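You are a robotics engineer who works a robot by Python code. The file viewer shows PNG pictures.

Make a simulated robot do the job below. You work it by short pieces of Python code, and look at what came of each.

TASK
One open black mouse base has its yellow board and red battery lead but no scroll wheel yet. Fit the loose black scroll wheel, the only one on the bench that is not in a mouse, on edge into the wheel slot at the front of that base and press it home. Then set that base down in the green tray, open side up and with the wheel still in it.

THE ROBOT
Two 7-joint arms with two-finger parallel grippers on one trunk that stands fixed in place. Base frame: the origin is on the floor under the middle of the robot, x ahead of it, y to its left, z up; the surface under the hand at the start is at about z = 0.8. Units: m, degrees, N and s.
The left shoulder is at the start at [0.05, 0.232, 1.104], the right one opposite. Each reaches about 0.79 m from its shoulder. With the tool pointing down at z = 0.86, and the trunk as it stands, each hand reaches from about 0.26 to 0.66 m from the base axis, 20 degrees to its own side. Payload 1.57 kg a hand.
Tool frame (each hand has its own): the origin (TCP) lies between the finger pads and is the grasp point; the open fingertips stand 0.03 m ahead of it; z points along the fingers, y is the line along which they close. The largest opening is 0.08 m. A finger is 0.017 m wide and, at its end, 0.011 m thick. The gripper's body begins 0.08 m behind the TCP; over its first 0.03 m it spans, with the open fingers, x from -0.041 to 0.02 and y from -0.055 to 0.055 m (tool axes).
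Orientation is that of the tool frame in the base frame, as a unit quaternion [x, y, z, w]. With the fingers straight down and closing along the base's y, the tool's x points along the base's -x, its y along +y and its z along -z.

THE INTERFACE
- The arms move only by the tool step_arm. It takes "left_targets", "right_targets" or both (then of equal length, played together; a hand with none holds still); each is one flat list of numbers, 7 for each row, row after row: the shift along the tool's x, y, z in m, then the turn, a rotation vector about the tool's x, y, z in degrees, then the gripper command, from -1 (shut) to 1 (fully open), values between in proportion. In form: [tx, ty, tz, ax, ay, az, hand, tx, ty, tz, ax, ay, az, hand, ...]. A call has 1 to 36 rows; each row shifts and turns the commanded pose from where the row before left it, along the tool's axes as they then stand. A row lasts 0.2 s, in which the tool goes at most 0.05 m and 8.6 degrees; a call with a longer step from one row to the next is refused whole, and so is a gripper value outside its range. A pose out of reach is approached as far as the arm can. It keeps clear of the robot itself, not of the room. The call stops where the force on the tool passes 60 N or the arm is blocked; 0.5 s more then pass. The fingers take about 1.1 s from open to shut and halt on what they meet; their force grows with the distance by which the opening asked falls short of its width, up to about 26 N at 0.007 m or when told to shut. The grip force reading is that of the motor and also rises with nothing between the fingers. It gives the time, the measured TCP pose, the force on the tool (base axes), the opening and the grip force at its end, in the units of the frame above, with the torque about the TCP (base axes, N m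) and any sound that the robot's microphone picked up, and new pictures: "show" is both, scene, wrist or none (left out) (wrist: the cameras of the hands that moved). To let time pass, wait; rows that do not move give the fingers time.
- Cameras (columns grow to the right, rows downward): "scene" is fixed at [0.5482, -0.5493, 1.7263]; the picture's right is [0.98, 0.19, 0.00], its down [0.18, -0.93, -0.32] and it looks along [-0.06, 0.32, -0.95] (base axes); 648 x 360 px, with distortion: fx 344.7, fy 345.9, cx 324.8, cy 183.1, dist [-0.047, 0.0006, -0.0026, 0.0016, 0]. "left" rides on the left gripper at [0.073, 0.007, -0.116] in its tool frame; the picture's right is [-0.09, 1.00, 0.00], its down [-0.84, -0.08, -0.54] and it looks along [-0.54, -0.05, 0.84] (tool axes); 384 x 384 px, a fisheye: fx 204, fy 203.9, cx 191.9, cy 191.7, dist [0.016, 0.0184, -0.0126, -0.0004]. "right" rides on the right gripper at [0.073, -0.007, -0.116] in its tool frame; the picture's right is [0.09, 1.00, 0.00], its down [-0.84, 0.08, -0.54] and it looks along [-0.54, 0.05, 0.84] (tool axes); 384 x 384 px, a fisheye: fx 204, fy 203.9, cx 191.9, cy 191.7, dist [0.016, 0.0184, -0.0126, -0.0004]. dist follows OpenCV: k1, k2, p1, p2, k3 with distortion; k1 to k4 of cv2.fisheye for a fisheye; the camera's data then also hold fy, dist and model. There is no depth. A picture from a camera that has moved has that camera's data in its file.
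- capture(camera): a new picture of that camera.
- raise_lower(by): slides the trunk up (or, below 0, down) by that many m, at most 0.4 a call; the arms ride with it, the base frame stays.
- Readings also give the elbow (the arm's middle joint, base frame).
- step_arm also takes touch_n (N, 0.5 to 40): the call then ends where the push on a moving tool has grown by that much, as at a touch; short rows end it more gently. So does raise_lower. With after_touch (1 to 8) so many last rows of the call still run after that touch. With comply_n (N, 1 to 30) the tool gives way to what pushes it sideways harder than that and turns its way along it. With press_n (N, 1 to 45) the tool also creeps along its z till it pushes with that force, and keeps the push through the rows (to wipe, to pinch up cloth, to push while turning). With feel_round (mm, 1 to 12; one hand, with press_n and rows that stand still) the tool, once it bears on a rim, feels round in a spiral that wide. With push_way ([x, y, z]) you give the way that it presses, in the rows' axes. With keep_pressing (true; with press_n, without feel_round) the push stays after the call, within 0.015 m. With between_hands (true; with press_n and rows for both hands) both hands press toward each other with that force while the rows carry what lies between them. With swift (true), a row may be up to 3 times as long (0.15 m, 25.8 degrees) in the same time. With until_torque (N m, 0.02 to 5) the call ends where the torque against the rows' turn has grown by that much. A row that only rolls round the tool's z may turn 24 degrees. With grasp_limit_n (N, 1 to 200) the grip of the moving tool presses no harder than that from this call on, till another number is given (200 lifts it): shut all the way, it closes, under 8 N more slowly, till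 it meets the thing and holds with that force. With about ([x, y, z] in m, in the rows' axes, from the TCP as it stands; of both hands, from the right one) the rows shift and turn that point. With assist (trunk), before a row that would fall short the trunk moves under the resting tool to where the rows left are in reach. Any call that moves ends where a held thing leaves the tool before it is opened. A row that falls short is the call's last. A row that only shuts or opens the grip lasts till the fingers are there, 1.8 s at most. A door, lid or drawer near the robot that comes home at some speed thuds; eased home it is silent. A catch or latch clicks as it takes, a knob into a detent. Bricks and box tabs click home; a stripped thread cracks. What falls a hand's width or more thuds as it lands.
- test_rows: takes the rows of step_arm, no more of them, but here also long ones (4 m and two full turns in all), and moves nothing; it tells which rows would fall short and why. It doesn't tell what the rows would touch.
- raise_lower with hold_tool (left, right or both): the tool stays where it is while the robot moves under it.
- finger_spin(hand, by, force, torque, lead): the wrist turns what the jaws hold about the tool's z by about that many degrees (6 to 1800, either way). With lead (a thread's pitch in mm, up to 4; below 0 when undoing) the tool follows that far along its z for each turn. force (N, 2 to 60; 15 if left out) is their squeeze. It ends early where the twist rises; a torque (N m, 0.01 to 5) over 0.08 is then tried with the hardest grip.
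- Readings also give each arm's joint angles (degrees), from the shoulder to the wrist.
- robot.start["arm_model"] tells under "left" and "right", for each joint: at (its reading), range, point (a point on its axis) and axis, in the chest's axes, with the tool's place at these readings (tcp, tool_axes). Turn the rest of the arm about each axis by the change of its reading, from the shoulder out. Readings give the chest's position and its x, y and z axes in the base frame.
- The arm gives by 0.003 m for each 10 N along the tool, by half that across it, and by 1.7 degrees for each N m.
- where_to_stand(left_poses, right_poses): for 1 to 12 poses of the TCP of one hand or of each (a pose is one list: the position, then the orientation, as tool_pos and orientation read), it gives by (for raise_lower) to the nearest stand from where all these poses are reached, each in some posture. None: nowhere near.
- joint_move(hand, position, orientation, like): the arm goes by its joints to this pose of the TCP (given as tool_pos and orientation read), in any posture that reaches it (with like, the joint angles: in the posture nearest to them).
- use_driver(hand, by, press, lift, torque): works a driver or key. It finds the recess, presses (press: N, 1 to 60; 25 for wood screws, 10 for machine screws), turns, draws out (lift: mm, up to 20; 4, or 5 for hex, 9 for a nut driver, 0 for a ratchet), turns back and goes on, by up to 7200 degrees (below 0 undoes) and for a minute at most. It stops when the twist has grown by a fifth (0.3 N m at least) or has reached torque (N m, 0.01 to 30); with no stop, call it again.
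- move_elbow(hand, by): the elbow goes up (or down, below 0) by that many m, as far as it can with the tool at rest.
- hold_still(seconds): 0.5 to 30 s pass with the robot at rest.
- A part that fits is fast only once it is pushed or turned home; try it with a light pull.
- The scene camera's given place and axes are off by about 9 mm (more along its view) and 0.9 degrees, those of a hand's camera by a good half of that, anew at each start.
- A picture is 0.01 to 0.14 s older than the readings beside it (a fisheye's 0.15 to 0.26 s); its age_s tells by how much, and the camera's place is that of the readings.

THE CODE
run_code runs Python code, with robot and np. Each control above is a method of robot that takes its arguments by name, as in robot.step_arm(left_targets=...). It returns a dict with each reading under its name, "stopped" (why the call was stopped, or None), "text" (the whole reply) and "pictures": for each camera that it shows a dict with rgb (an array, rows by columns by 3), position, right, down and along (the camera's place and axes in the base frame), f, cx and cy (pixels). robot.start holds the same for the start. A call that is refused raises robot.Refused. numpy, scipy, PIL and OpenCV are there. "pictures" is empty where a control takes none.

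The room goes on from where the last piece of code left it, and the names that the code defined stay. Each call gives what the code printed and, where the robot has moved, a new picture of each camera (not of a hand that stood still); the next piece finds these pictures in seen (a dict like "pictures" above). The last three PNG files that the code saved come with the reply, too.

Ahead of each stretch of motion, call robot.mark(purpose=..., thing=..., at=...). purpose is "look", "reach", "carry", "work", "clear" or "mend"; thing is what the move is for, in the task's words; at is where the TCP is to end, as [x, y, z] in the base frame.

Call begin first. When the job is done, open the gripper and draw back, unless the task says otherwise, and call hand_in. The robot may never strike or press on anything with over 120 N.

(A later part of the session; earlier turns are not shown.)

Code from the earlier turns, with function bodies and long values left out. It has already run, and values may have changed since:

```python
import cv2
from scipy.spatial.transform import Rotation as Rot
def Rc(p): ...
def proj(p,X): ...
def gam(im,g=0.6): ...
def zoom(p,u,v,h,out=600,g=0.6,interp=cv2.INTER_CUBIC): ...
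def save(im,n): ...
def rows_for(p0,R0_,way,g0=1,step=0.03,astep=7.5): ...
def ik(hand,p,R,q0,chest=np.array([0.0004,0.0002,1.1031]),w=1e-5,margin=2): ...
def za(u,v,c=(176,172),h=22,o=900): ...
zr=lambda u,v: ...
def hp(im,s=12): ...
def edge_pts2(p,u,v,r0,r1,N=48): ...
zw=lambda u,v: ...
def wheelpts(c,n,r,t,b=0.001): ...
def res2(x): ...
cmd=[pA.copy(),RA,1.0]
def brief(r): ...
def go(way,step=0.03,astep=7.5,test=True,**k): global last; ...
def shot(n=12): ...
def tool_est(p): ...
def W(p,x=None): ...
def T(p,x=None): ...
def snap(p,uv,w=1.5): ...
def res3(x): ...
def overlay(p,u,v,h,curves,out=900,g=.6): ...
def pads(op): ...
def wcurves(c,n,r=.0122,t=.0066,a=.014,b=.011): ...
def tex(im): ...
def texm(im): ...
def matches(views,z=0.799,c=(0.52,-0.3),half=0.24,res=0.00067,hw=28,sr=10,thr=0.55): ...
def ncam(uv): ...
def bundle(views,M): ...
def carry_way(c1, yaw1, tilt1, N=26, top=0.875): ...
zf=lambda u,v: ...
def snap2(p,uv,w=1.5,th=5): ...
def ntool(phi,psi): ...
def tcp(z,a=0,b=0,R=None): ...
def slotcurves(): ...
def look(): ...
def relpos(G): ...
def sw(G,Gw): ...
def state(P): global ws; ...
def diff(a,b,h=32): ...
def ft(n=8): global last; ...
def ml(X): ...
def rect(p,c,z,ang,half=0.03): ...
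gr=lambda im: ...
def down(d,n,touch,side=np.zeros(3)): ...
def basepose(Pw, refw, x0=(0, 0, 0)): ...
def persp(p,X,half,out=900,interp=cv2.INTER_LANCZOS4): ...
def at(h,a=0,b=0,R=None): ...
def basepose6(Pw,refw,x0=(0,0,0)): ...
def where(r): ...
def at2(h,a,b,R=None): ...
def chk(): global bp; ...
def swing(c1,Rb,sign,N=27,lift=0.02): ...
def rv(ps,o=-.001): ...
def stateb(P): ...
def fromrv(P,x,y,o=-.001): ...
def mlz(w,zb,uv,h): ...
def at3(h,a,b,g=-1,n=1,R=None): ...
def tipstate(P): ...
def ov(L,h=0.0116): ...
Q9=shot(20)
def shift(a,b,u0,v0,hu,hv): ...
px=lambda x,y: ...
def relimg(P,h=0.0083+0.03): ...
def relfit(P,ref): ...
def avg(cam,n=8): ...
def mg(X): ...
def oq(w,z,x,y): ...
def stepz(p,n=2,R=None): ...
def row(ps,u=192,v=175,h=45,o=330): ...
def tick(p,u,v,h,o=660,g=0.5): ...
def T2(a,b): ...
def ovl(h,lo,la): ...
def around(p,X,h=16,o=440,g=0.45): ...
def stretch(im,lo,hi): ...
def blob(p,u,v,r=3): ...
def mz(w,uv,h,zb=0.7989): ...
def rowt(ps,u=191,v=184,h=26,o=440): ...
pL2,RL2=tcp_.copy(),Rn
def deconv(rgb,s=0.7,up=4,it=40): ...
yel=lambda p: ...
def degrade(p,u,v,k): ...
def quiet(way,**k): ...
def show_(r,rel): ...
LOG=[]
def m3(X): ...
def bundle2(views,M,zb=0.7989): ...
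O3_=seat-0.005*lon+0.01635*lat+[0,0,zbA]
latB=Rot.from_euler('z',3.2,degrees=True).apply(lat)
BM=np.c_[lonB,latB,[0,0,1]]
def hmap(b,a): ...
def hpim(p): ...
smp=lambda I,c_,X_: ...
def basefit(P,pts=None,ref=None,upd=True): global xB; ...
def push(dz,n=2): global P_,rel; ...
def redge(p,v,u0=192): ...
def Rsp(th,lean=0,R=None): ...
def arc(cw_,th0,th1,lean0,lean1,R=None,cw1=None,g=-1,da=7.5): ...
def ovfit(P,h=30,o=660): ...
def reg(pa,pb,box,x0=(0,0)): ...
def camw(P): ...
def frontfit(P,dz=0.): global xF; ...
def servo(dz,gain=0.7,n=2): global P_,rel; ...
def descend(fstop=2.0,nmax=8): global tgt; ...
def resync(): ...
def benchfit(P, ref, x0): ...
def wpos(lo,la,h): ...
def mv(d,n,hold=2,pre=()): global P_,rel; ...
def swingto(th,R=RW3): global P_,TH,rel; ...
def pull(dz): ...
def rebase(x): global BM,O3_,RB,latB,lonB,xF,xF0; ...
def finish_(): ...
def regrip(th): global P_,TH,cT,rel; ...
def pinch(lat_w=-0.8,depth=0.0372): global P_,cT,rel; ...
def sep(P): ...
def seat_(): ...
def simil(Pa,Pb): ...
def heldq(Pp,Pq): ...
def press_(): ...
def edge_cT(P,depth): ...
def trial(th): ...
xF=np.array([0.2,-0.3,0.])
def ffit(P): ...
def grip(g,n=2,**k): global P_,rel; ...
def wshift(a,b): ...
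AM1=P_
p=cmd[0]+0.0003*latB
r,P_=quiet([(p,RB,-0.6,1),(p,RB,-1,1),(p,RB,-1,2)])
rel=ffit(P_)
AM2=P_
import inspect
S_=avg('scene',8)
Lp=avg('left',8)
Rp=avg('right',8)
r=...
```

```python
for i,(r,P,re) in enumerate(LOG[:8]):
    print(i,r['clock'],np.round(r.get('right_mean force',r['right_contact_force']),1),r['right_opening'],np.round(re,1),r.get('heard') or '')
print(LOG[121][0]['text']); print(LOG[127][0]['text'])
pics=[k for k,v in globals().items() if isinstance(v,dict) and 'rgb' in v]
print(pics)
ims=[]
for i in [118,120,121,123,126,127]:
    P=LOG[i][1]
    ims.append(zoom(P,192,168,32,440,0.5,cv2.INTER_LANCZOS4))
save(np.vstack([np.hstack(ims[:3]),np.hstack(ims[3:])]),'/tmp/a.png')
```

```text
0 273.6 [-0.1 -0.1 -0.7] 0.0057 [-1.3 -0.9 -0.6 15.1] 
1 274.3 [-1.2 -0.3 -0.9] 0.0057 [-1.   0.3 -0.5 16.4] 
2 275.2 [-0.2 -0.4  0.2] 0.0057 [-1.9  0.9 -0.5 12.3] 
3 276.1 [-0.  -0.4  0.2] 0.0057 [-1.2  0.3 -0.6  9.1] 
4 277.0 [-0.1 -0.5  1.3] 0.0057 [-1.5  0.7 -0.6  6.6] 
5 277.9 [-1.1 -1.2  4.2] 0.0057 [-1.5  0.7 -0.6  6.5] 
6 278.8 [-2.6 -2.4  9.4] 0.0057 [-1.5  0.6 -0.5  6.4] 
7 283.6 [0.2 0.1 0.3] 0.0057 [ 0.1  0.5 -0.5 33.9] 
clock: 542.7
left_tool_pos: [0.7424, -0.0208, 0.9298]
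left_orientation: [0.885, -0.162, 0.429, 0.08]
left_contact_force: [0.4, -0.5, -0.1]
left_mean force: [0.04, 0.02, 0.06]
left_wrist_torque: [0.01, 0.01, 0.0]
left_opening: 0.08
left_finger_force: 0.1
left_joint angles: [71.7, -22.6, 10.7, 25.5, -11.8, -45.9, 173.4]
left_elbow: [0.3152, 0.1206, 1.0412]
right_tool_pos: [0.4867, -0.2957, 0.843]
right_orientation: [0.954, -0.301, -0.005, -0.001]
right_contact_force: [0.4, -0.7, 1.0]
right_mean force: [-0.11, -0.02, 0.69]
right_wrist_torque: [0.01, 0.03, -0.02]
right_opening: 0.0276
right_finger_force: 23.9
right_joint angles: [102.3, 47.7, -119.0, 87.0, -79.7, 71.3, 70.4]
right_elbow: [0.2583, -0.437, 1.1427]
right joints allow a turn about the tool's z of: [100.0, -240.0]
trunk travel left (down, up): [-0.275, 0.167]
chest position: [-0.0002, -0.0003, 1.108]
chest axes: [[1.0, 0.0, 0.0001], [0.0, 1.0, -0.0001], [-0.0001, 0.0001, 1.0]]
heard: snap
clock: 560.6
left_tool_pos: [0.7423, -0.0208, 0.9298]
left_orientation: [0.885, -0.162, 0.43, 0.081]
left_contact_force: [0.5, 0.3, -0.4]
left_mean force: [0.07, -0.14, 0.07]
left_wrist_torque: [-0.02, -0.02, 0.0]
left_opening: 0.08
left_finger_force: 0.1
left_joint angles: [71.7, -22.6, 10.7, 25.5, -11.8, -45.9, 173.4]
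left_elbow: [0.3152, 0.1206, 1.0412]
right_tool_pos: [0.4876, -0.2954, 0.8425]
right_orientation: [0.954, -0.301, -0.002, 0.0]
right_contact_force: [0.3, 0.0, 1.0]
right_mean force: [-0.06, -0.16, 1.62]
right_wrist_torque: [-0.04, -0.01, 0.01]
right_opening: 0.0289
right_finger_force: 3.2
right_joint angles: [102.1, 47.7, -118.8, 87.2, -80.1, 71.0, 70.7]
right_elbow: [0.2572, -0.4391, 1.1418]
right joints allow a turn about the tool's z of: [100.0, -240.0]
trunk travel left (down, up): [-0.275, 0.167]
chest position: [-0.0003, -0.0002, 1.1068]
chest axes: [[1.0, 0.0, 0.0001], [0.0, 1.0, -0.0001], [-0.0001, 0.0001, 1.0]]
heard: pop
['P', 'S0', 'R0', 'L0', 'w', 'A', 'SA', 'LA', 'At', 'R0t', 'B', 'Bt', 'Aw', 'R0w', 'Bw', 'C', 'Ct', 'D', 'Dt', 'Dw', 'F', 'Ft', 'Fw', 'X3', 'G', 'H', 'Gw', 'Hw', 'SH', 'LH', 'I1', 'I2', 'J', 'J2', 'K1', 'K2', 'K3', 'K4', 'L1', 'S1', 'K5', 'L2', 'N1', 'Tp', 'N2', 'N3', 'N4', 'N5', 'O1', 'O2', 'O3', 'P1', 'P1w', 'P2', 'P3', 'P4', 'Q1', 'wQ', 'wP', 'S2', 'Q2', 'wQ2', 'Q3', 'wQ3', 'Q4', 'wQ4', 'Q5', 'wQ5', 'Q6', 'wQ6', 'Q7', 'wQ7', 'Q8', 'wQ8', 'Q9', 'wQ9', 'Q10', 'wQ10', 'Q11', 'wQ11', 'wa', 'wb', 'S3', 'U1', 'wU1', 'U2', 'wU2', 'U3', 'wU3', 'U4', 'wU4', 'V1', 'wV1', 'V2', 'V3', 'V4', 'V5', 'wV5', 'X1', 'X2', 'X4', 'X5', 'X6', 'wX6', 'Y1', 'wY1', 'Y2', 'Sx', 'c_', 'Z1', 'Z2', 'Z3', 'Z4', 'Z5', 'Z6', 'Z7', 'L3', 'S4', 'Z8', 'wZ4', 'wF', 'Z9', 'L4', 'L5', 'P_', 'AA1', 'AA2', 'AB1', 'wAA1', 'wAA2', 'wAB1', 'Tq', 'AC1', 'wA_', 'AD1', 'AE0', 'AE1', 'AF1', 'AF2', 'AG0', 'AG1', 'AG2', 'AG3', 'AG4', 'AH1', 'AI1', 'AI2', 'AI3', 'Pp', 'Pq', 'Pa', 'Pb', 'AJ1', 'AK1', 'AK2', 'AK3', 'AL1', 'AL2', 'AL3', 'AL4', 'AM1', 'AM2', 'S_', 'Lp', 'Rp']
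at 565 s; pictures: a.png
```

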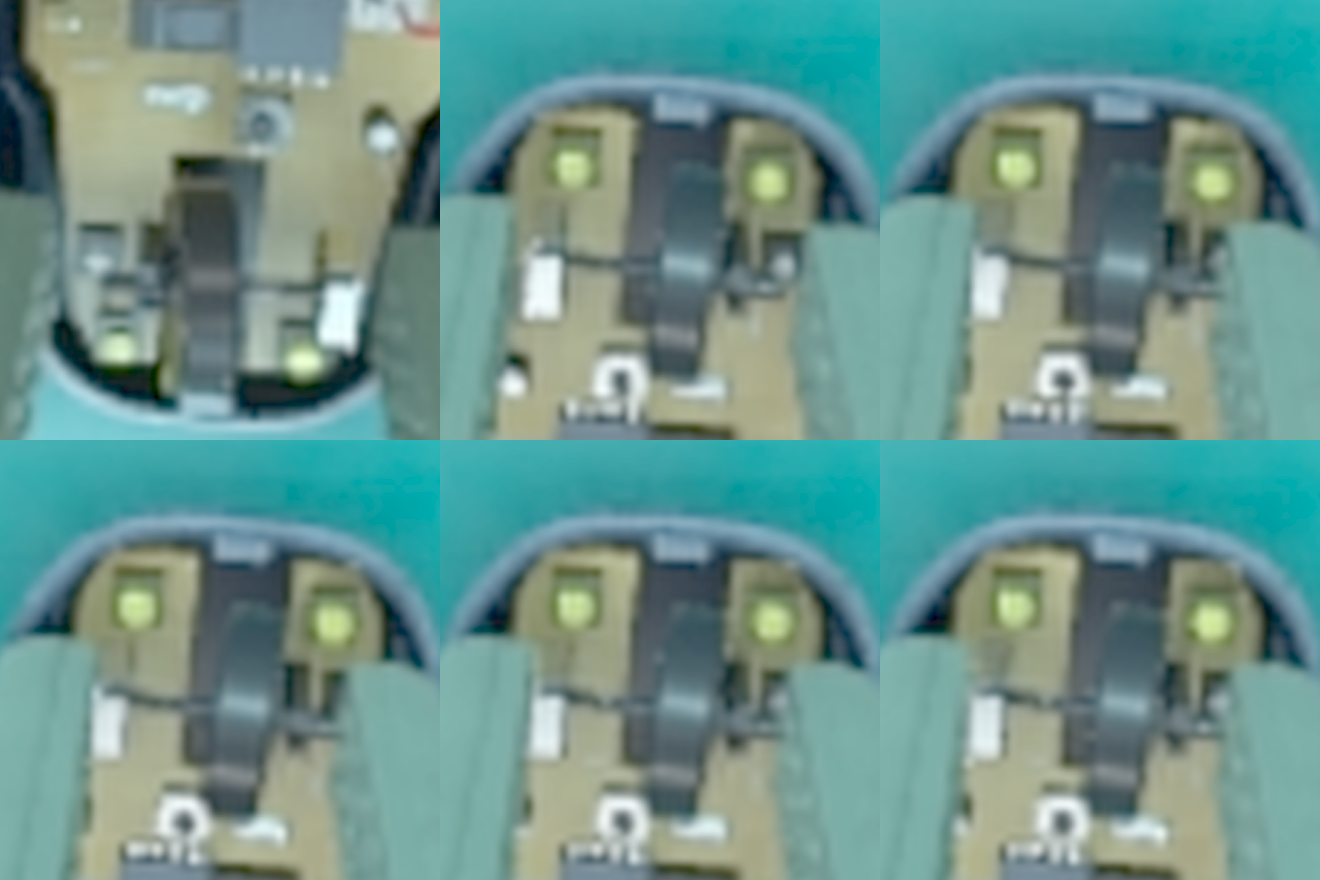

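```python
AN0=P_
print(relfit2(AN0,Q9,[-1.4,-2.6,-.5,2]))
robot.mark(purpose='mend',thing='scroll wheel',at=[float(x) for x in cmd[0]+BM@np.array([0,0.0027,0.0055])])
r=mv([0,2.7,0.5],2,pre=[([0,0,5],2)])
print((cmd[0]-O3_)@BM*1000)
AN1=P_
print(relfit2(AN1,Q9,[-1.4,0,-.1,8]))
save(np.hstack([zoom(AN0,192,168,32,600,0.5,cv2.INTER_LANCZOS4),zoom(AN1,192,168,32,600,0.5,cv2.INTER_LANCZOS4)]),'/tmp/a.png')
```

```text
[-1.3149 -2.5414 -0.0904  2.6947]
566.6 F [-2.44, -1.9, 5.02] T [-0.1, 0.1, 0.01] open 0.0057 heard None None rel [-0.65 -2.59 -0.17 19.01  0.47  2.25  0.29]
[-0.4593  1.9117 54.4443]
[-2.2995 -2.1161 -0.9086  4.7372]
at 567 s; pictures: scene, a.png
```

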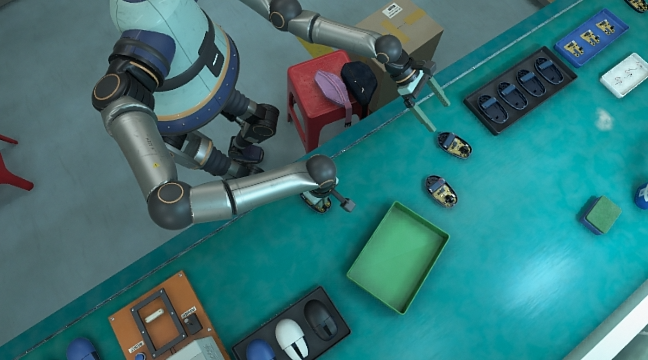

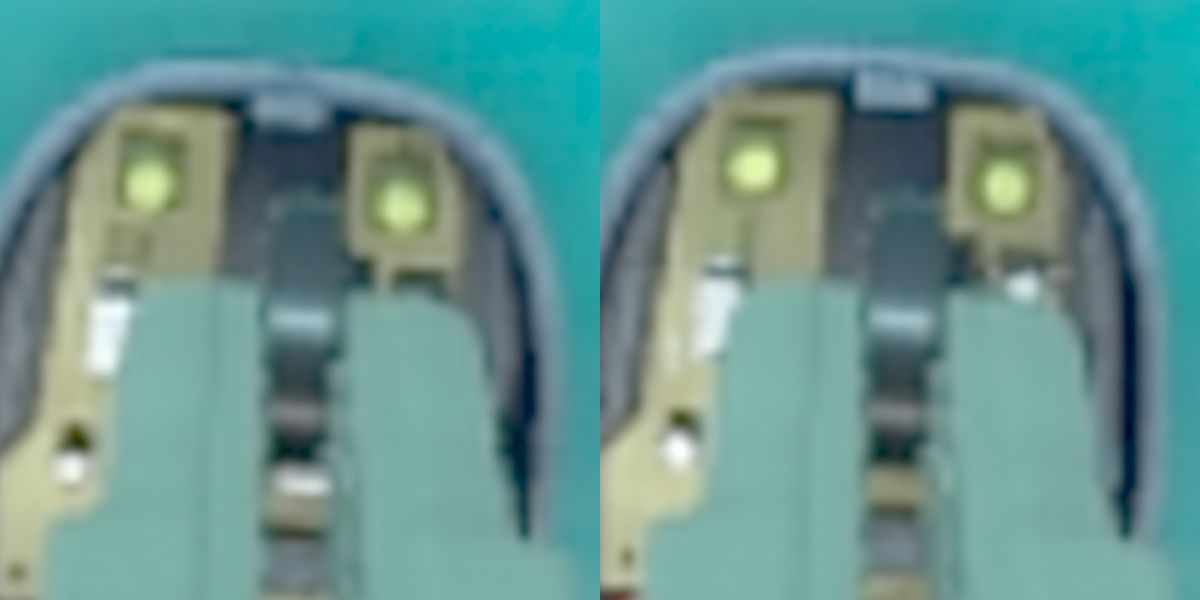

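```python
def st(x0):
    global rf
    rf=relfit2(P_,Q9,x0);r=LOG[-1][0]
    Fb=np.array(r.get('right_mean force',r['right_contact_force']))@BM;Tb=np.array(r['right_wrist_torque'])@BM
    print('  rf',np.round(rf,2),'Fb',np.round(Fb,2),'Tb',np.round(Tb,3),'cmd',np.round((cmd[0]-O3_)@BM*1000,1),'tcp',np.round((np.array(r['right_tool_pos'])-O3_)@BM*1000,1))
    return rf
r=mv([0.6,0,5.5],2)
st([-1.4,0,-.5,8]);AN2=P_
save(np.hstack([zoom(AN0,192,168,32,600,0.5,cv2.INTER_LANCZOS4),zoom(AN2,192,168,32,600,0.5,cv2.INTER_LANCZOS4)]),'/tmp/a.png')
```

```text
567.5 F [0.06, -0.31, 0.07] T [0.0, 0.06, 0.0] open 0.0057 heard None None rel [-0.04 -2.63 -0.54 23.65  1.26  2.9   0.63]
  rf [-2.14 -2.11 -1.45  8.44] Fb [ 0.23 -0.22  0.07] Tb [-0.034  0.049  0.   ] cmd [ 0.1  1.9 59.9] tcp [ 0.3 -0.1 60.3]
at 568 s; pictures: scene, right, a.png
```

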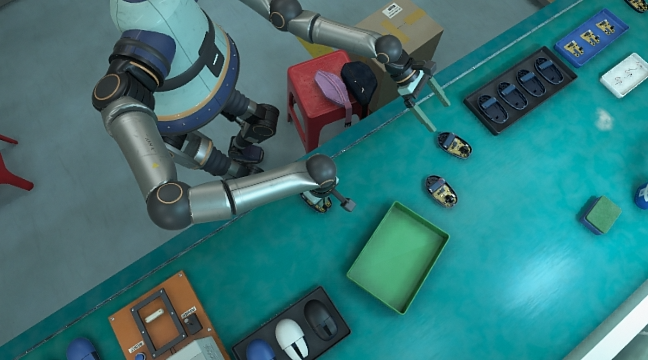

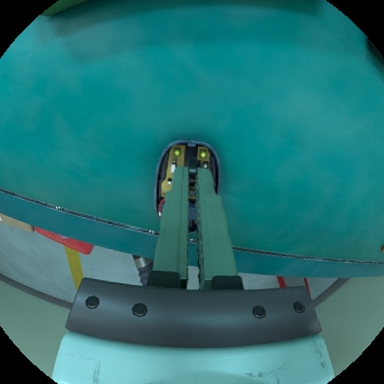

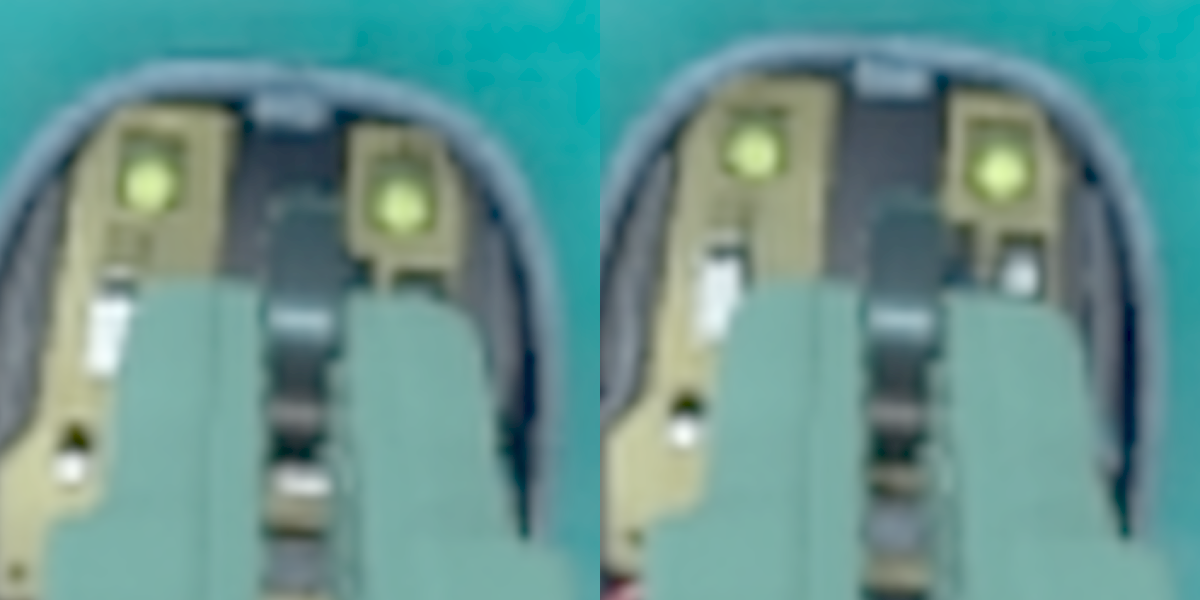

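```python
def mv2(d,n=2,dyaw=0,hold=2,**k):
    global rel,P_
    p=cmd[0]+BM@(np.array(d,float)/1000);R=Rot.from_euler('z',dyaw,degrees=True)*cmd[1]
    r,P_=quiet([(p,R,cmd[2],n),(p,R,cmd[2],hold)],**k);rel=ffit(P_);show_(r,rel);LOG.append((r,P_,rel.copy()));return r
r=mv2([0.8,2.4,-0.7],2,dyaw=1.0)
st([-1.4,0,-.5,8]);AN3=P_
save(np.hstack([zoom(AN0,192,168,32,600,0.5,cv2.INTER_LANCZOS4),zoom(AN3,192,168,32,600,0.5,cv2.INTER_LANCZOS4)]),'/tmp/a.png')
```

```text
568.4 F [0.43, -0.46, 0.2] T [0.03, 0.02, 0.01] open 0.0057 heard None None rel [ 1.35 -0.76  0.36 23.37]
  rf [-0.73 -0.13 -0.69  8.02] Fb [ 0.62 -0.13  0.2 ] Tb [0.013 0.034 0.01 ] cmd [ 0.9  4.3 59.2] tcp [ 1.6  3.4 59.8]
at 568 s; pictures: scene, a.png
```

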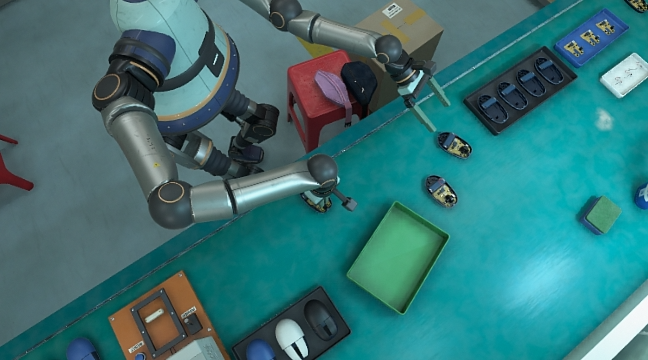

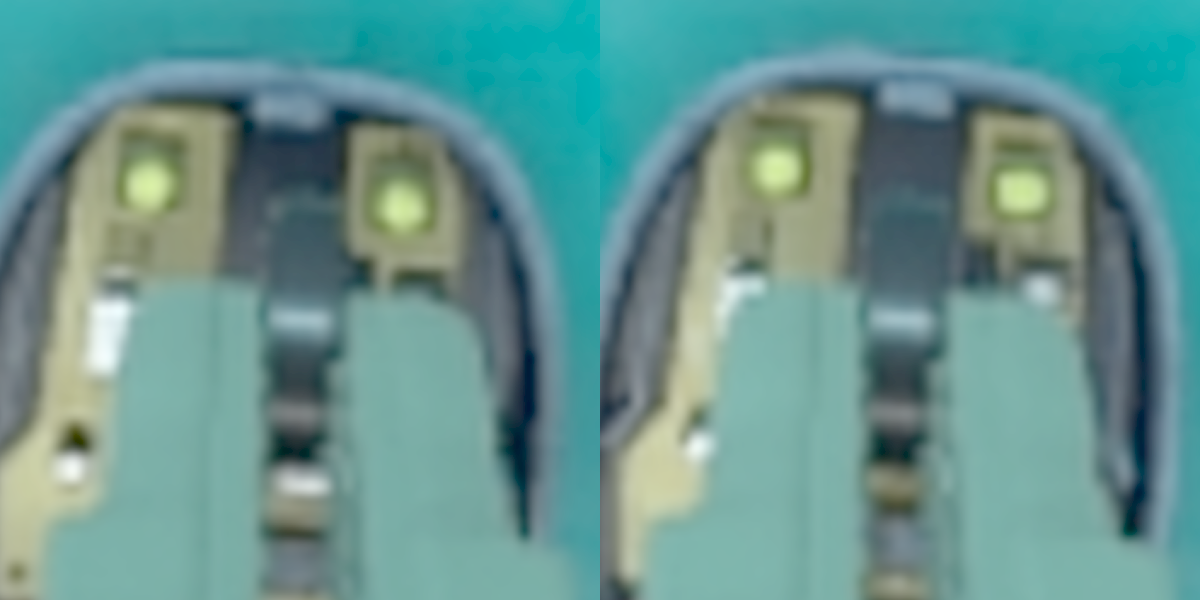

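```python
robot.mark(purpose='work',thing='scroll wheel',at=[float(x) for x in cmd[0]+np.array([0,0,-0.007])])
r=mv2([-0.4,0.2,-3.5],2,dyaw=0.2)
st([-1.4,0,-.5,6]);AN4=P_
save(np.hstack([zoom(AN3,192,168,32,600,0.5,cv2.INTER_LANCZOS4),zoom(AN4,192,168,32,600,0.5,cv2.INTER_LANCZOS4)]),'/tmp/a.png')
```

```text
569.3 F [-1.35, -1.02, 5.78] T [-0.01, 0.0, -0.01] open 0.0057 heard snap None rel [ 0.14 -0.14  0.17 21.09]
  rf [-1.47  0.3  -0.68  6.91] Fb [-0.53 -1.61  5.78] Tb [-0.008 -0.006 -0.01 ] cmd [ 0.5  4.5 55.7] tcp [ 1.4  3.3 57.5]
at 569 s; pictures: scene, a.png
```

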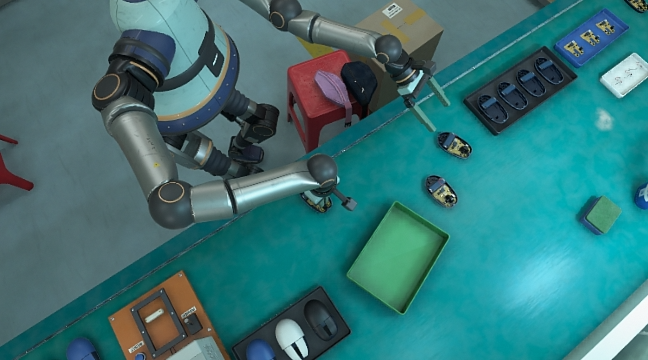

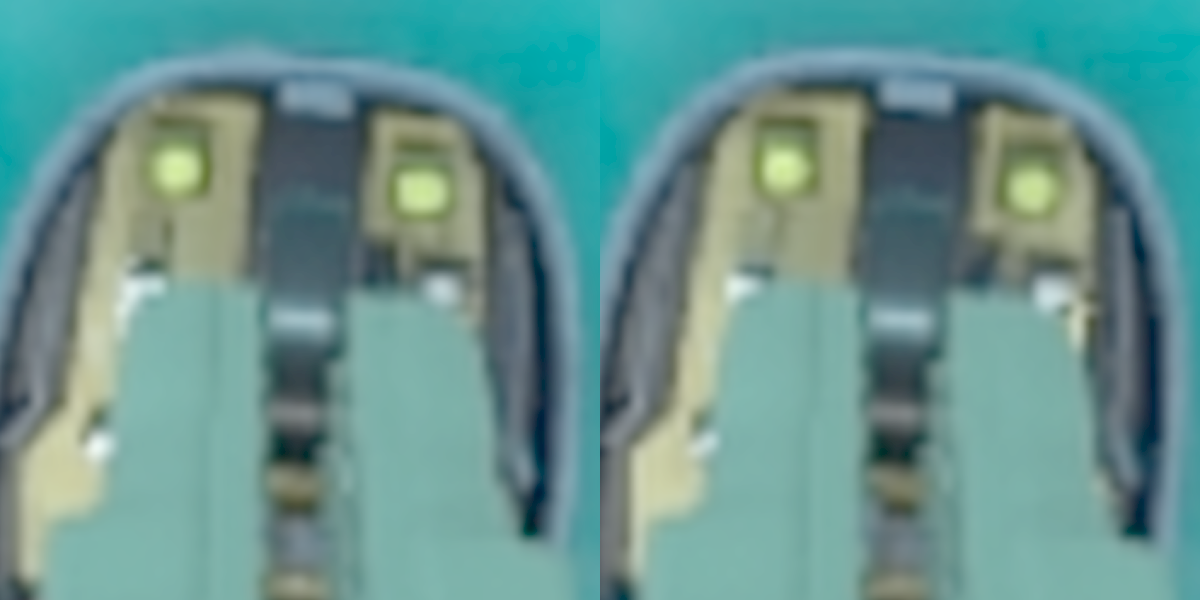

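```python
r=mv2([0,-0.4,-3],3,hold=3)
st([-1.4,0,-.5,5]);AN5=P_
save(np.hstack([zoom(AN4,192,168,32,600,0.5,cv2.INTER_LANCZOS4),zoom(AN5,192,168,32,600,0.5,cv2.INTER_LANCZOS4)]),'/tmp/a.png')
```

```text
570.6 F [-3.25, -1.96, 10.84] T [0.02, 0.0, 0.03] open 0.0057 heard None None rel [ 0.16 -0.37  0.22 20.69]
  rf [-1.42  0.1  -0.67  6.51] Fb [-1.56 -3.46 10.84] Tb [0.016 0.011 0.03 ] cmd [ 0.5  4.1 52.7] tcp [ 1.4  3.2 57.1]
at 571 s; pictures: scene, a.png
```

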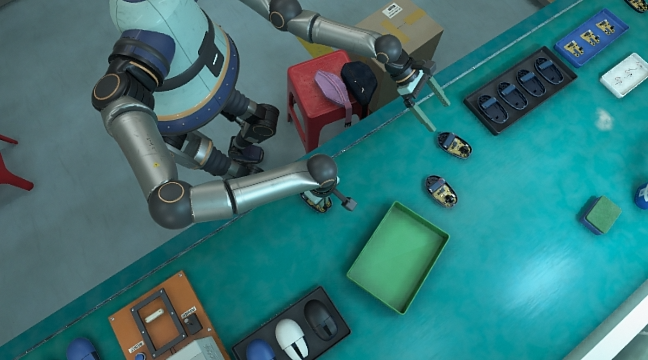

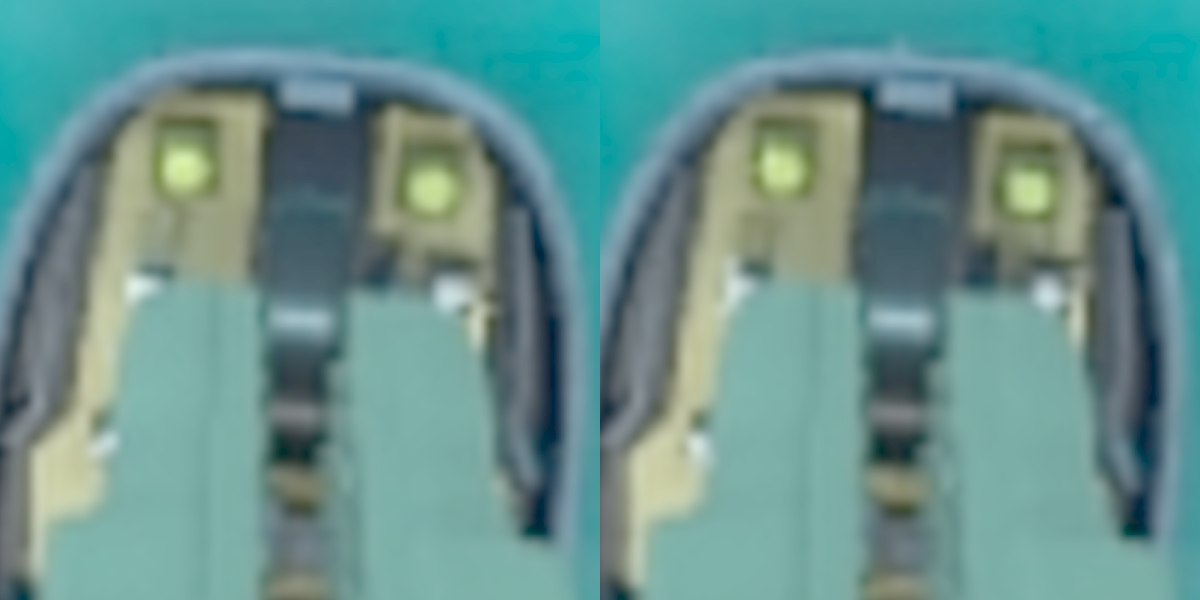

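```python
r=mv2([0,-0.6,4.5],3,hold=3)
st([-1.4,0,-.5,6.5]);AN6=P_
r=mv2([0,-0.2,4],3,hold=3)
st([-1.4,0,-.5,8]);AN7=P_
save(np.hstack([zoom(P,192,168,32,440,0.5,cv2.INTER_LANCZOS4) for P in (AN5,AN6,AN7)]),'/tmp/a.png')
```

```text
571.9 F [-0.51, 1.18, 1.46] T [0.09, 0.02, -0.01] open 0.0057 heard None None rel [ 0.53 -0.35  0.26 21.44]
  rf [-1.4   0.04 -0.52  6.47] Fb [-1.09  0.68  1.46] Tb [ 0.063  0.068 -0.01 ] cmd [ 0.5  3.5 57.2] tcp [ 1.8  3.  57.1]
573.2 F [0.15, 0.06, 0.16] T [0.03, -0.02, -0.02] open 0.0057 heard None None rel [ 0.43 -0.71  0.02 24.18]
  rf [-1.24 -0.51 -0.51  9.8 ] Fb [0.09 0.13 0.16] Tb [ 0.036  0.001 -0.02 ] cmd [ 0.5  3.3 61.2] tcp [ 0.6  2.  60.3]
at 573 s; pictures: scene, right, a.png
```

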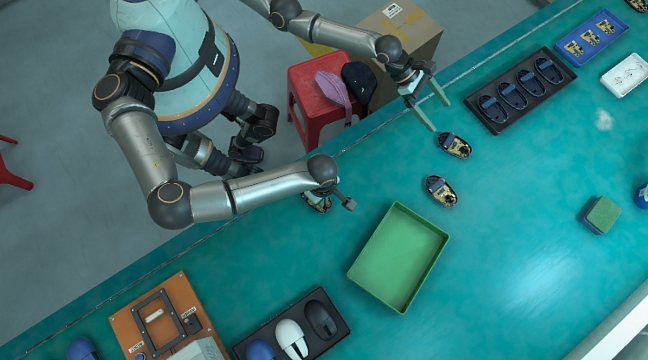

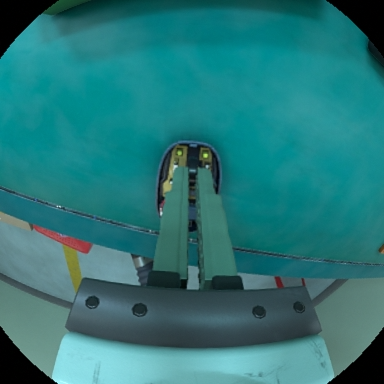

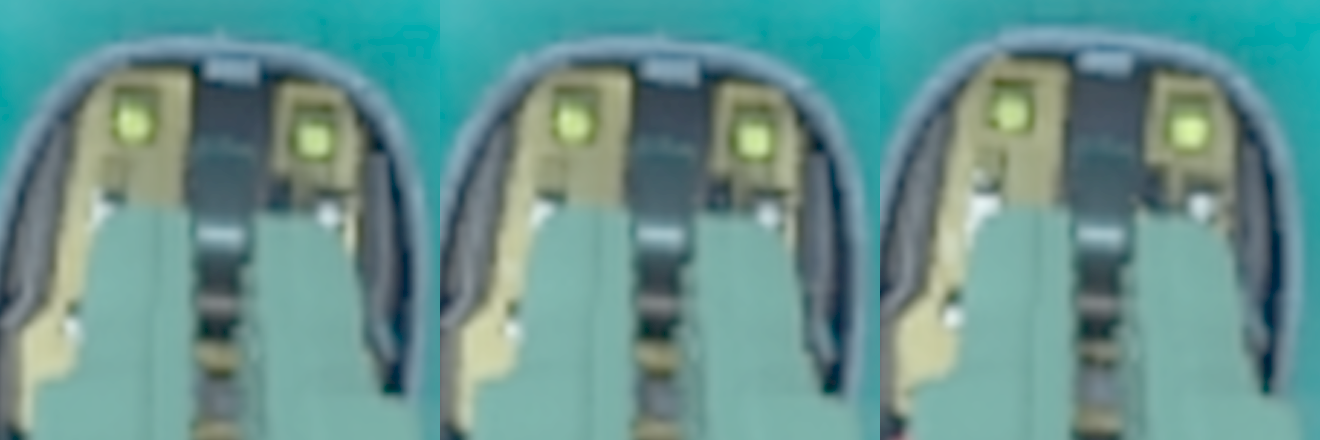

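```python
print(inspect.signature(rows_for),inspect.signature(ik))
print(pL2,RL2.as_matrix())
def Rleft(az,tilt):
    a=np.radians(az);t=np.radians(tilt)
    z=np.array([np.cos(a)*np.sin(t),np.sin(a)*np.sin(t),-np.cos(t)])
    x=np.array([np.cos(a)*np.cos(t),np.sin(a)*np.cos(t),np.sin(t)])
    return Rot.from_matrix(np.c_[x,np.cross(z,x),z])
print(Rleft(-20,52).as_matrix())
yawb=1.0
Ob=O3_+BM@np.array([0.0004,0.0026,0]);BMb=Rot.from_euler('z',yawb,degrees=True).as_matrix()@BM
box=Ob+BMb@np.array([-0.053,0,0.022]);print(box)
for az,tl in [(-34,52),(-42,52),(-50,52),(-42,45)]:
    R=Rleft(az,tl);p=box-R.apply([-0.0085,0,0.03])
    via=Ob+BMb@np.array([-0.085,0.14,0.11])
    way=[(via,Rleft((az-20)/2,tl),0),(p+[0,0,0.018],R,-1)]
    rows=rows_for(pL2,RL2,way,1,0.035,7.5)
    print(az,tl,p,len(rows)//7,robot.test_rows(left_targets=rows)['text'])
    try: print(ik('left',p,R,np.array([71.7,-22.4,10,25.3,-11.2,-45.8,173.6])))
    except Exception as e: print(e)
im=[]
for P in (AM1,AM2,LOG[118][1]):
    im.append(zoom(P,192,180 if P is not LOG[118][1] else 140,70,440,0.55,cv2.INTER_LANCZOS4))
save(np.hstack(im),'/tmp/a.png')
```

```text
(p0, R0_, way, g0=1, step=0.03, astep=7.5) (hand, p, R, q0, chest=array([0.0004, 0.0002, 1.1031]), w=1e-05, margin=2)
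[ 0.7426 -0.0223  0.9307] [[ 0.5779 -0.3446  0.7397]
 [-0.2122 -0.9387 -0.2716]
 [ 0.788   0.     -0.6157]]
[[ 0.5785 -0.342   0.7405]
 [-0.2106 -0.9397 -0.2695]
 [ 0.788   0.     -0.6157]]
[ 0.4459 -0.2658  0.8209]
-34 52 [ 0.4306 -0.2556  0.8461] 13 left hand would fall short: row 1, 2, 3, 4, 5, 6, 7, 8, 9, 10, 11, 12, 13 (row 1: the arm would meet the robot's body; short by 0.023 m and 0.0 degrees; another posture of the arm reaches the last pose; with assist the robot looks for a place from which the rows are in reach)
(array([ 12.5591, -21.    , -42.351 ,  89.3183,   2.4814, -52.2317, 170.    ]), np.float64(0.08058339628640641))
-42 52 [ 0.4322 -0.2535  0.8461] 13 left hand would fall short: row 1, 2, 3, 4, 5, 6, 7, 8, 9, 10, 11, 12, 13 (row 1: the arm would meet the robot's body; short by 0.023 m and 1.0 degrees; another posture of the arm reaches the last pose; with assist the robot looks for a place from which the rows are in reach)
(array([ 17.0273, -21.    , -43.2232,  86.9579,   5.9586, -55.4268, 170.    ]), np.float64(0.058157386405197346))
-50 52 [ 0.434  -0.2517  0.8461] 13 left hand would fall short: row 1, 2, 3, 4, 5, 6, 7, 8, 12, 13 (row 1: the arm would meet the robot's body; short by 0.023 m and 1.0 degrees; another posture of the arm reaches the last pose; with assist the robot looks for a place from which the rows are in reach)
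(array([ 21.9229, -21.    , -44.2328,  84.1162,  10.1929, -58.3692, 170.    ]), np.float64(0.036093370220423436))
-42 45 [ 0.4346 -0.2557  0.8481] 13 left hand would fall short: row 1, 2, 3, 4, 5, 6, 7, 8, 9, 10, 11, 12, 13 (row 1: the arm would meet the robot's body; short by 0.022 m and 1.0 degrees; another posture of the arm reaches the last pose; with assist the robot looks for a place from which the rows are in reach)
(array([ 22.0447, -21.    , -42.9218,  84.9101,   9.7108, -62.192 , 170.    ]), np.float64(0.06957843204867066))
at 573 s; pictures: scene, a.png
```

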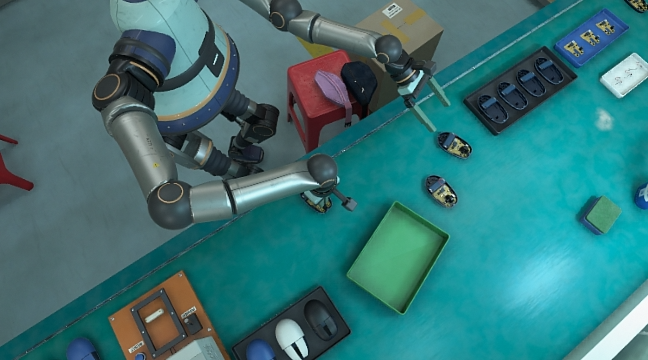

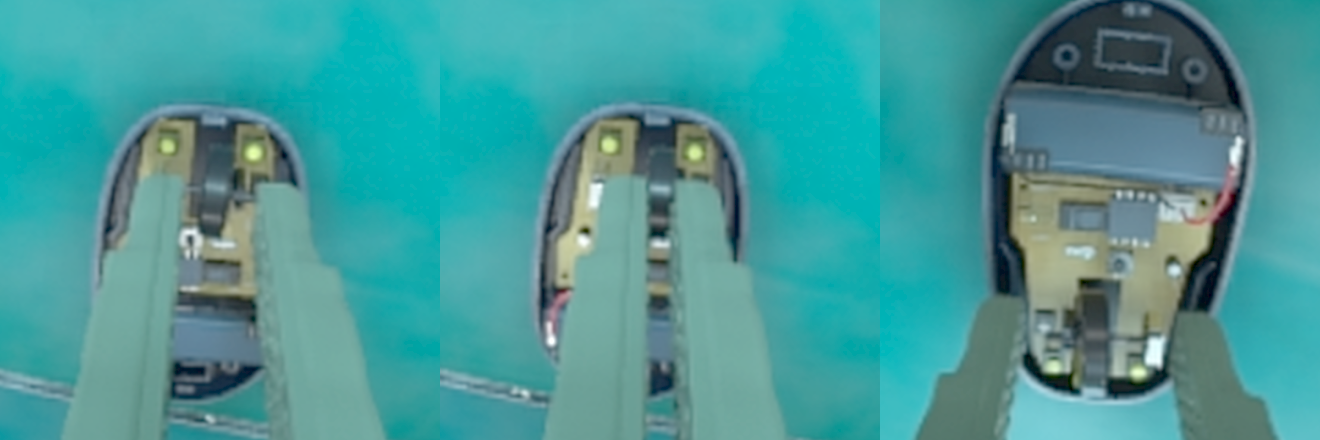

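```python
print(robot.start['arm_model']['left'] if False else [j['range'] for j in robot.start['arm_model']['left']['joints']] if 'joints' in robot.start['arm_model']['left'] else robot.start['arm_model']['left'])
def lowpt(R):
    c=np.array([[sx*0.0085,sy*0.011,0.03] for sx in(-1,1) for sy in(-1,1)]);w_=R.apply(c);m=w_[:,2]<w_[:,2].min()+0.001;return w_[m].mean(0)
for az,tl,ro in [(-50,52,0),(-50,52,30),(-50,52,90),(-42,52,90),(-60,52,90),(-70,52,0),(-70,52,90),(-90,50,0),(-90,50,90)]:
    R=Rleft(az,tl)*Rot.from_euler('z',ro,degrees=True);p=box-lowpt(R)
    via=Ob+BMb@np.array([-0.075,0.14,0.11])
    Rm=Rleft((az-20)/2,tl)*Rot.from_euler('z',max(ro*0.7,20),degrees=True)
    way=[(via,Rm,0),(p+[0,0,0.018],R,-1)]
    rows=rows_for(pL2,RL2,way,1,0.035,7.5)
    print(az,tl,ro,'camdir',np.round(R.apply([1,0,0])@BM,2),len(rows)//7,robot.test_rows(left_targets=rows)['text'])
```

```text
{'at': [111.64, 7.35, -81.34, 78.35, 109.37, -104.84, 75.3], 'range': [[-66.0, 170.0], [-23.0, 147.0], [-147.0, 147.0], [2.0, 144.0], [-164.0, 164.0], [-115.0, 115.0], [-172.0, 172.0]], 'point': [[0.05, 0.1677, 0.0], [0.05, 0.2321, 0.0], [0.1315, 0.2434, 0.0323], [0.3227, 0.2502, 0.1114], [0.3631, 0.1714, 0.1412], [0.4109, -0.0097, 0.1909], [0.4109, -0.0097, 0.1359]], 'axis': [[0.0, -1.0, 0.0], [-0.3687, 0.0, 0.9295], [-0.9219, -0.1279, -0.3657], [0.3824, -0.1493, -0.9119], [-0.2469, 0.9345, -0.2565], [-0.9668, -0.2555, 0.0001], [0.0, 0.0004, 1.0]], 'slides': [False, False, False, False, False, False, False], 'tcp': [0.4109, -0.0098, -0.0191], 'tool_axes': [[-1.0, -0.0017, 0.0], [-0.0017, 1.0, -0.0004], [0.0, -0.0004, -1.0]]}
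-50 52 0 camdir [ 0.59 -0.16  0.79] 13 left hand would fall short: row 1, 2, 3, 4, 5, 6, 7, 8, 9, 10, 11, 12, 13 (row 1: the arm would meet the robot's body; short by 0.019 m and 2.0 degrees; another posture of the arm reaches the last pose; with assist the robot looks for a place from which the rows are in reach)
-50 52 30 camdir [ 0.38 -0.62  0.68] 12 left hand would fall short: row 1, 2, 3, 4, 5, 6, 7, 8, 11, 12 (row 1: the arm would meet the robot's body; short by 0.019 m and 2.0 degrees; another posture of the arm reaches the last pose; with assist the robot looks for a place from which the rows are in reach)
-50 52 90 camdir [-0.26 -0.96  0.  ] 16 left hand would fall short: row 1 (row 1: the arm would meet the robot's body; short by 0.015 m and 4.0 degrees; another posture of the arm reaches the last pose; with assist the robot looks for a place from which the rows are in reach)
-42 52 90 camdir [-0.13 -0.99  0.  ] 15 left hand would fall short: row 1, 2, 3, 4, 5, 15 (row 1: the arm would meet the robot's body; short by 0.015 m and 4.0 degrees; another posture of the arm reaches the last pose; with assist the robot looks for a place from which the rows are in reach)
-60 52 90 camdir [-0.43 -0.9   0.  ] 17 left hand would fall short: row 1 (row 1: the arm would meet the robot's body; short by 0.009 m and 3.0 degrees; another posture of the arm reaches the last pose; with assist the robot looks for a place from which the rows are in reach)
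-70 52 0 camdir [ 0.5  -0.36  0.79] 12 left hand would fall short: row 1, 2, 3, 4, 5, 6, 7, 8, 10, 11, 12 (row 1: the arm would meet the robot's body; short by 0.021 m and 3.0 degrees; another posture of the arm reaches the last pose; with assist the robot looks for a place from which the rows are in reach)
-70 52 90 camdir [-0.58 -0.82  0.  ] 18 left hand would fall short: row 1 (row 1: the arm would meet the robot's body; short by 0.009 m and 3.0 degrees; another posture of the arm reaches the last pose; with assist the robot looks for a place from which the rows are in reach)
-90 50 0 camdir [ 0.37 -0.53  0.77] 12 left hand would fall short: row 1 (row 1: the arm would meet the robot's body; short by 0.021 m and 4.0 degrees; another posture of the arm reaches the last pose; with assist the robot looks for a place from which the rows are in reach)
-90 50 90 camdir [-0.82 -0.57  0.  ] 20 left hand would fall short: row 1 (row 1: the arm would meet the robot's body; short by 0.01 m and 3.0 degrees; another posture of the arm reaches the last pose; with assist the robot looks for a place from which the rows are in reach)
at 573 s; pictures: scene
```

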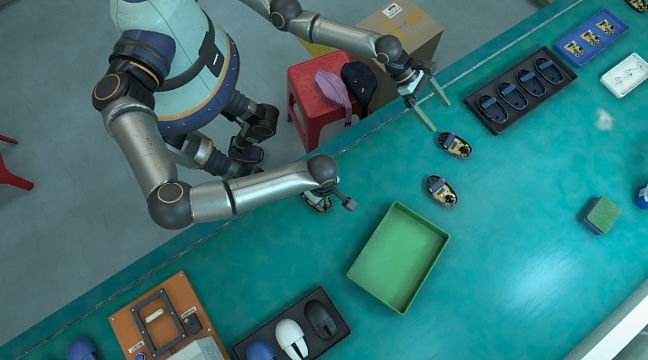

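```python
for az,tl,ro in [(-52,52,90),(-56,50,90)]:
  for d0 in ([-0.07,0.0,0.0],[-0.07,0.015,0.01],[-0.1,-0.01,0.01]):
    R=Rleft(az,tl)*Rot.from_euler('z',ro,degrees=True);p=box-lowpt(R)
    via=Ob+BMb@np.array([-0.075,0.14,0.11])
    way=[(pL2+d0,Rleft(-25,tl)*Rot.from_euler('z',18,degrees=True),0.6),(via,Rleft(az+10,tl)*Rot.from_euler('z',60,degrees=True),-0.4),(p+[0,0,0.018],R,-1)]
    rows=rows_for(pL2,RL2,way,1,0.035,7.5)
    print(az,tl,ro,d0,len(rows)//7,robot.test_rows(left_targets=rows)['text'])
```

```text
-52 52 90 [-0.07, 0.0, 0.0] 16 left hand would fall short: row 1 (row 1: the arm would meet the robot's body; short by 0.009 m and 3.0 degrees; another posture of the arm reaches the last pose; with assist the robot looks for a place from which the rows are in reach)
-52 52 90 [-0.07, 0.015, 0.01] 16 left hand would fall short: row 1 (row 1: the arm would meet the robot's body; short by 0.009 m and 3.0 degrees; another posture of the arm reaches the last pose; with assist the robot looks for a place from which the rows are in reach)
-52 52 90 [-0.1, -0.01, 0.01] 16 left hand would fall short: row 1 (row 1: the arm would meet the robot's body; short by 0.02 m and 4.0 degrees; another posture of the arm reaches the last pose; with assist the robot looks for a place from which the rows are in reach)
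-56 50 90 [-0.07, 0.0, 0.0] 16 left hand would fall short: row 1 (row 1: the arm would meet the robot's body; short by 0.009 m and 3.0 degrees; another posture of the arm reaches the last pose; with assist the robot looks for a place from which the rows are in reach)
-56 50 90 [-0.07, 0.015, 0.01] 16 left hand would fall short: row 1 (row 1: the arm would meet the robot's body; short by 0.009 m and 3.0 degrees; another posture of the arm reaches the last pose; with assist the robot looks for a place from which the rows are in reach)
-56 50 90 [-0.1, -0.01, 0.01] 16 left hand would fall short: row 1 (row 1: the arm would meet the robot's body; short by 0.02 m and 4.0 degrees; another posture of the arm reaches the last pose; with assist the robot looks for a place from which the rows are in reach)
at 573 s; pictures: scene
```

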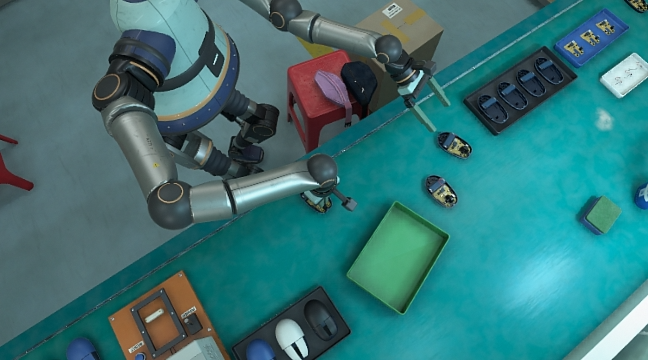

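```python
az,tl=-52,52
RLp=Rleft(az,tl)*Rot.from_euler('z',90,degrees=True);pLp=box-lowpt(RLp)
via=Ob+BMb@np.array([-0.075,0.14,0.11])
way=[(pL2+[-0.012,0.004,0.002],RL2*Rot.from_euler('z',5,degrees=True),0.9,1),(pL2+[-0.07,0,0],Rleft(-25,tl)*Rot.from_euler('z',18,degrees=True),0.6),(via,Rleft(az+10,tl)*Rot.from_euler('z',60,degrees=True),-0.6),(pLp+[0,0,0.018],RLp,-1),(pLp+[0,0,0.018],RLp,-1,2)]
rows=rows_for(pL2,RL2,way,1,0.035,7.5)
t=robot.test_rows(left_targets=rows)['text'];print(len(rows)//7,t)
if 'would fall short' not in t:
    robot.mark(purpose='reach',thing='mouse base',at=[float(x) for x in pLp])
    r=robot.step_arm(left_targets=rows);print(r['text']);last=r
    cmdL=[pLp+[0,0,0.018],RLp,-1];print(cmdL[0])
    LL1=avg('left',10);P_=shot(8);AO0=P_
    print(relfit2(P_,Q9,[-1.3,-.5,-.5,9.8]))
    save(cv2.resize(gam(LL1['rgb'],0.6),None,fx=2.5,fy=2.5,interpolation=cv2.INTER_CUBIC),'/tmp/l.png')
```

```text
19 every row is in reach
clock: 577.5
left_tool_pos: [0.4324, -0.2488, 0.8661]
left_orientation: [-0.288, 0.851, -0.416, 0.139]
left_contact_force: [0.6, -0.5, 0.1]
left_mean force: [0.02, -0.24, -0.13]
left_wrist_torque: [-0.02, -0.05, -0.01]
left_opening: 0.0001
left_finger_force: 20.9
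left_joint angles: [47.4, -12.4, -68.7, 82.6, 19.0, -61.1, 118.1]
left_elbow: [0.2655, 0.1484, 0.9188]
right_tool_pos: [0.4898, -0.2959, 0.8591]
right_orientation: [0.957, -0.29, -0.003, -0.003]
right_contact_force: [0.2, 0.4, -1.0]
right_mean force: [-0.07, 0.2, -0.14]
right_wrist_torque: [0.01, -0.01, 0.0]
right_opening: 0.0057
right_finger_force: 26.1
right_joint angles: [104.7, 47.7, -119.0, 86.9, -78.2, 73.0, 68.5]
right_elbow: [0.2547, -0.4384, 1.1488]
left joints allow a turn about the tool's z of: [360.0, 0.0]
trunk travel left (down, up): [-0.275, 0.167]
chest position: [0.0004, 0.0006, 1.1063]
chest axes: [[1.0, 0.0, 0.0], [0.0, 1.0, 0.0], [0.0, 0.0, 1.0]]
[ 0.4355 -0.2526  0.866 ]
cam-derived d_cmd [ 2.3528 -1.3665 -1.5854] [ 0.44  0.34 -0.35]
[-1.0302 -0.302  -0.4885 10.3537]
at 578 s; pictures: scene, left, l.png
```

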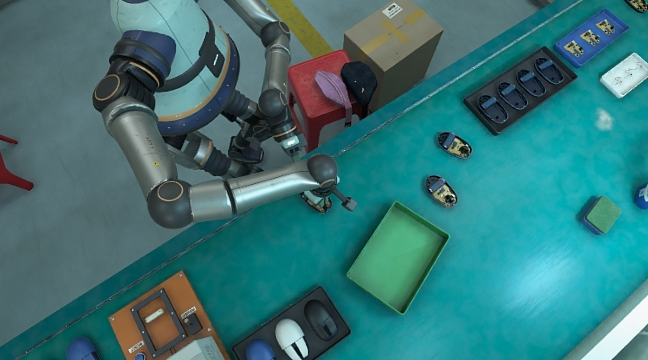

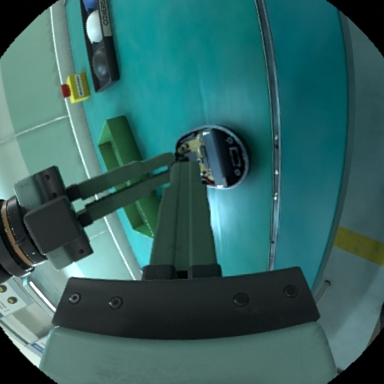

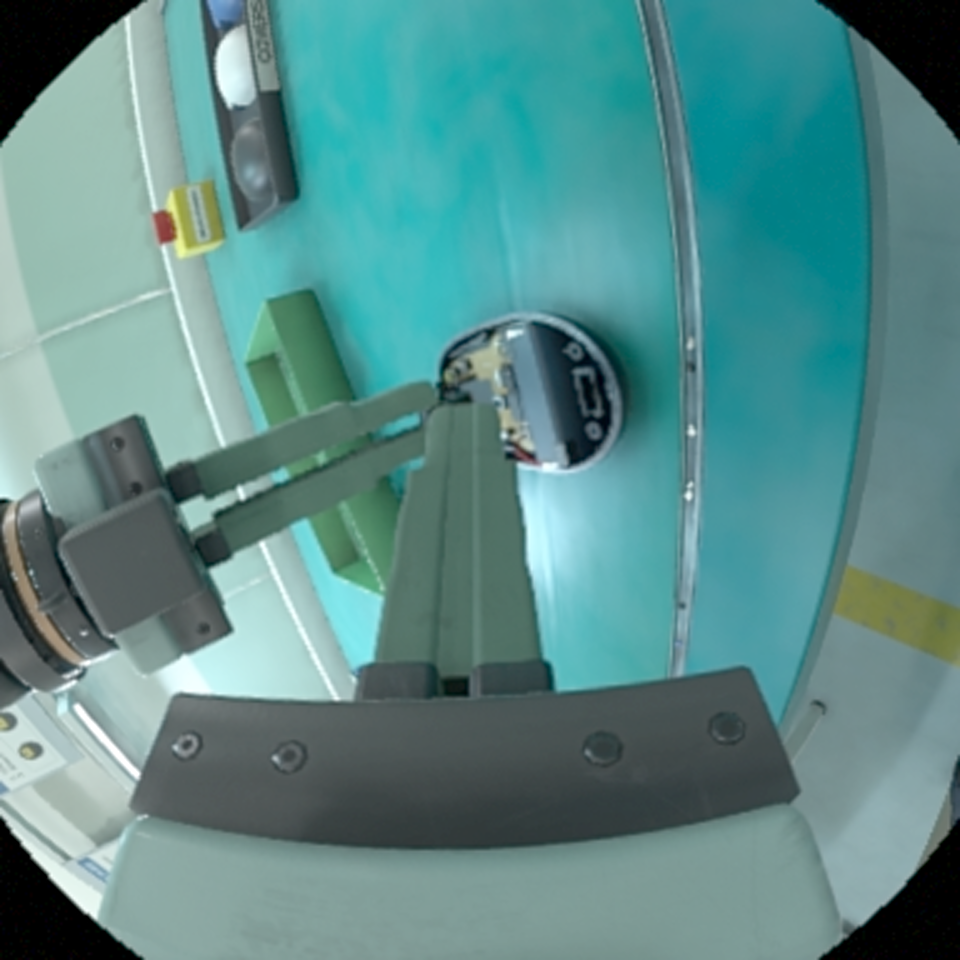

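```python
pl=np.array(r['left_tool_pos']);Rl=Rot.from_quat(r['left_orientation'])
print(np.degrees((Rl*RLp.inv()).as_rotvec()))
def lview(P,marks=(),u=205,v=158,h=55,o=900):
    im=zoom(P,u,v,h,o,0.5,cv2.INTER_LANCZOS4).copy()
    for X,c in marks:
        q=np.array(proj(P,X)).ravel()
        cv2.circle(im,(int((q[0]-u+h)/(2*h)*o),int((q[1]-v+h)/(2*h)*o)),3,c,-1)
    return np.ascontiguousarray(np.rot90(im,-1))
e=[pl+Rl.apply([sx*0.0085,0.011,0.03]) for sx in(-1,0,1)]
print([(np.round((x-Ob)@BMb*1000,1)) for x in e])
mk=[(x,(255,255,0)) for x in e]+[(np.r_[x[:2],box[2]],(255,0,0)) for x in e]+[(Ob+BMb@np.array([a,b,0.022]),(0,255,0)) for a in(-0.043,-0.053,-0.063) for b in(-0.02,0,0.02)]
save(lview(LL1,mk),'/tmp/a.png')
```

```text
[-0.1407  0.1114 -0.6907]
[array([-55. ,   9.2,  40. ]), array([-57.7,   1.1,  40.1]), array([-60.5,  -6.9,  40.1])]
at 578 s; pictures: a.png
```

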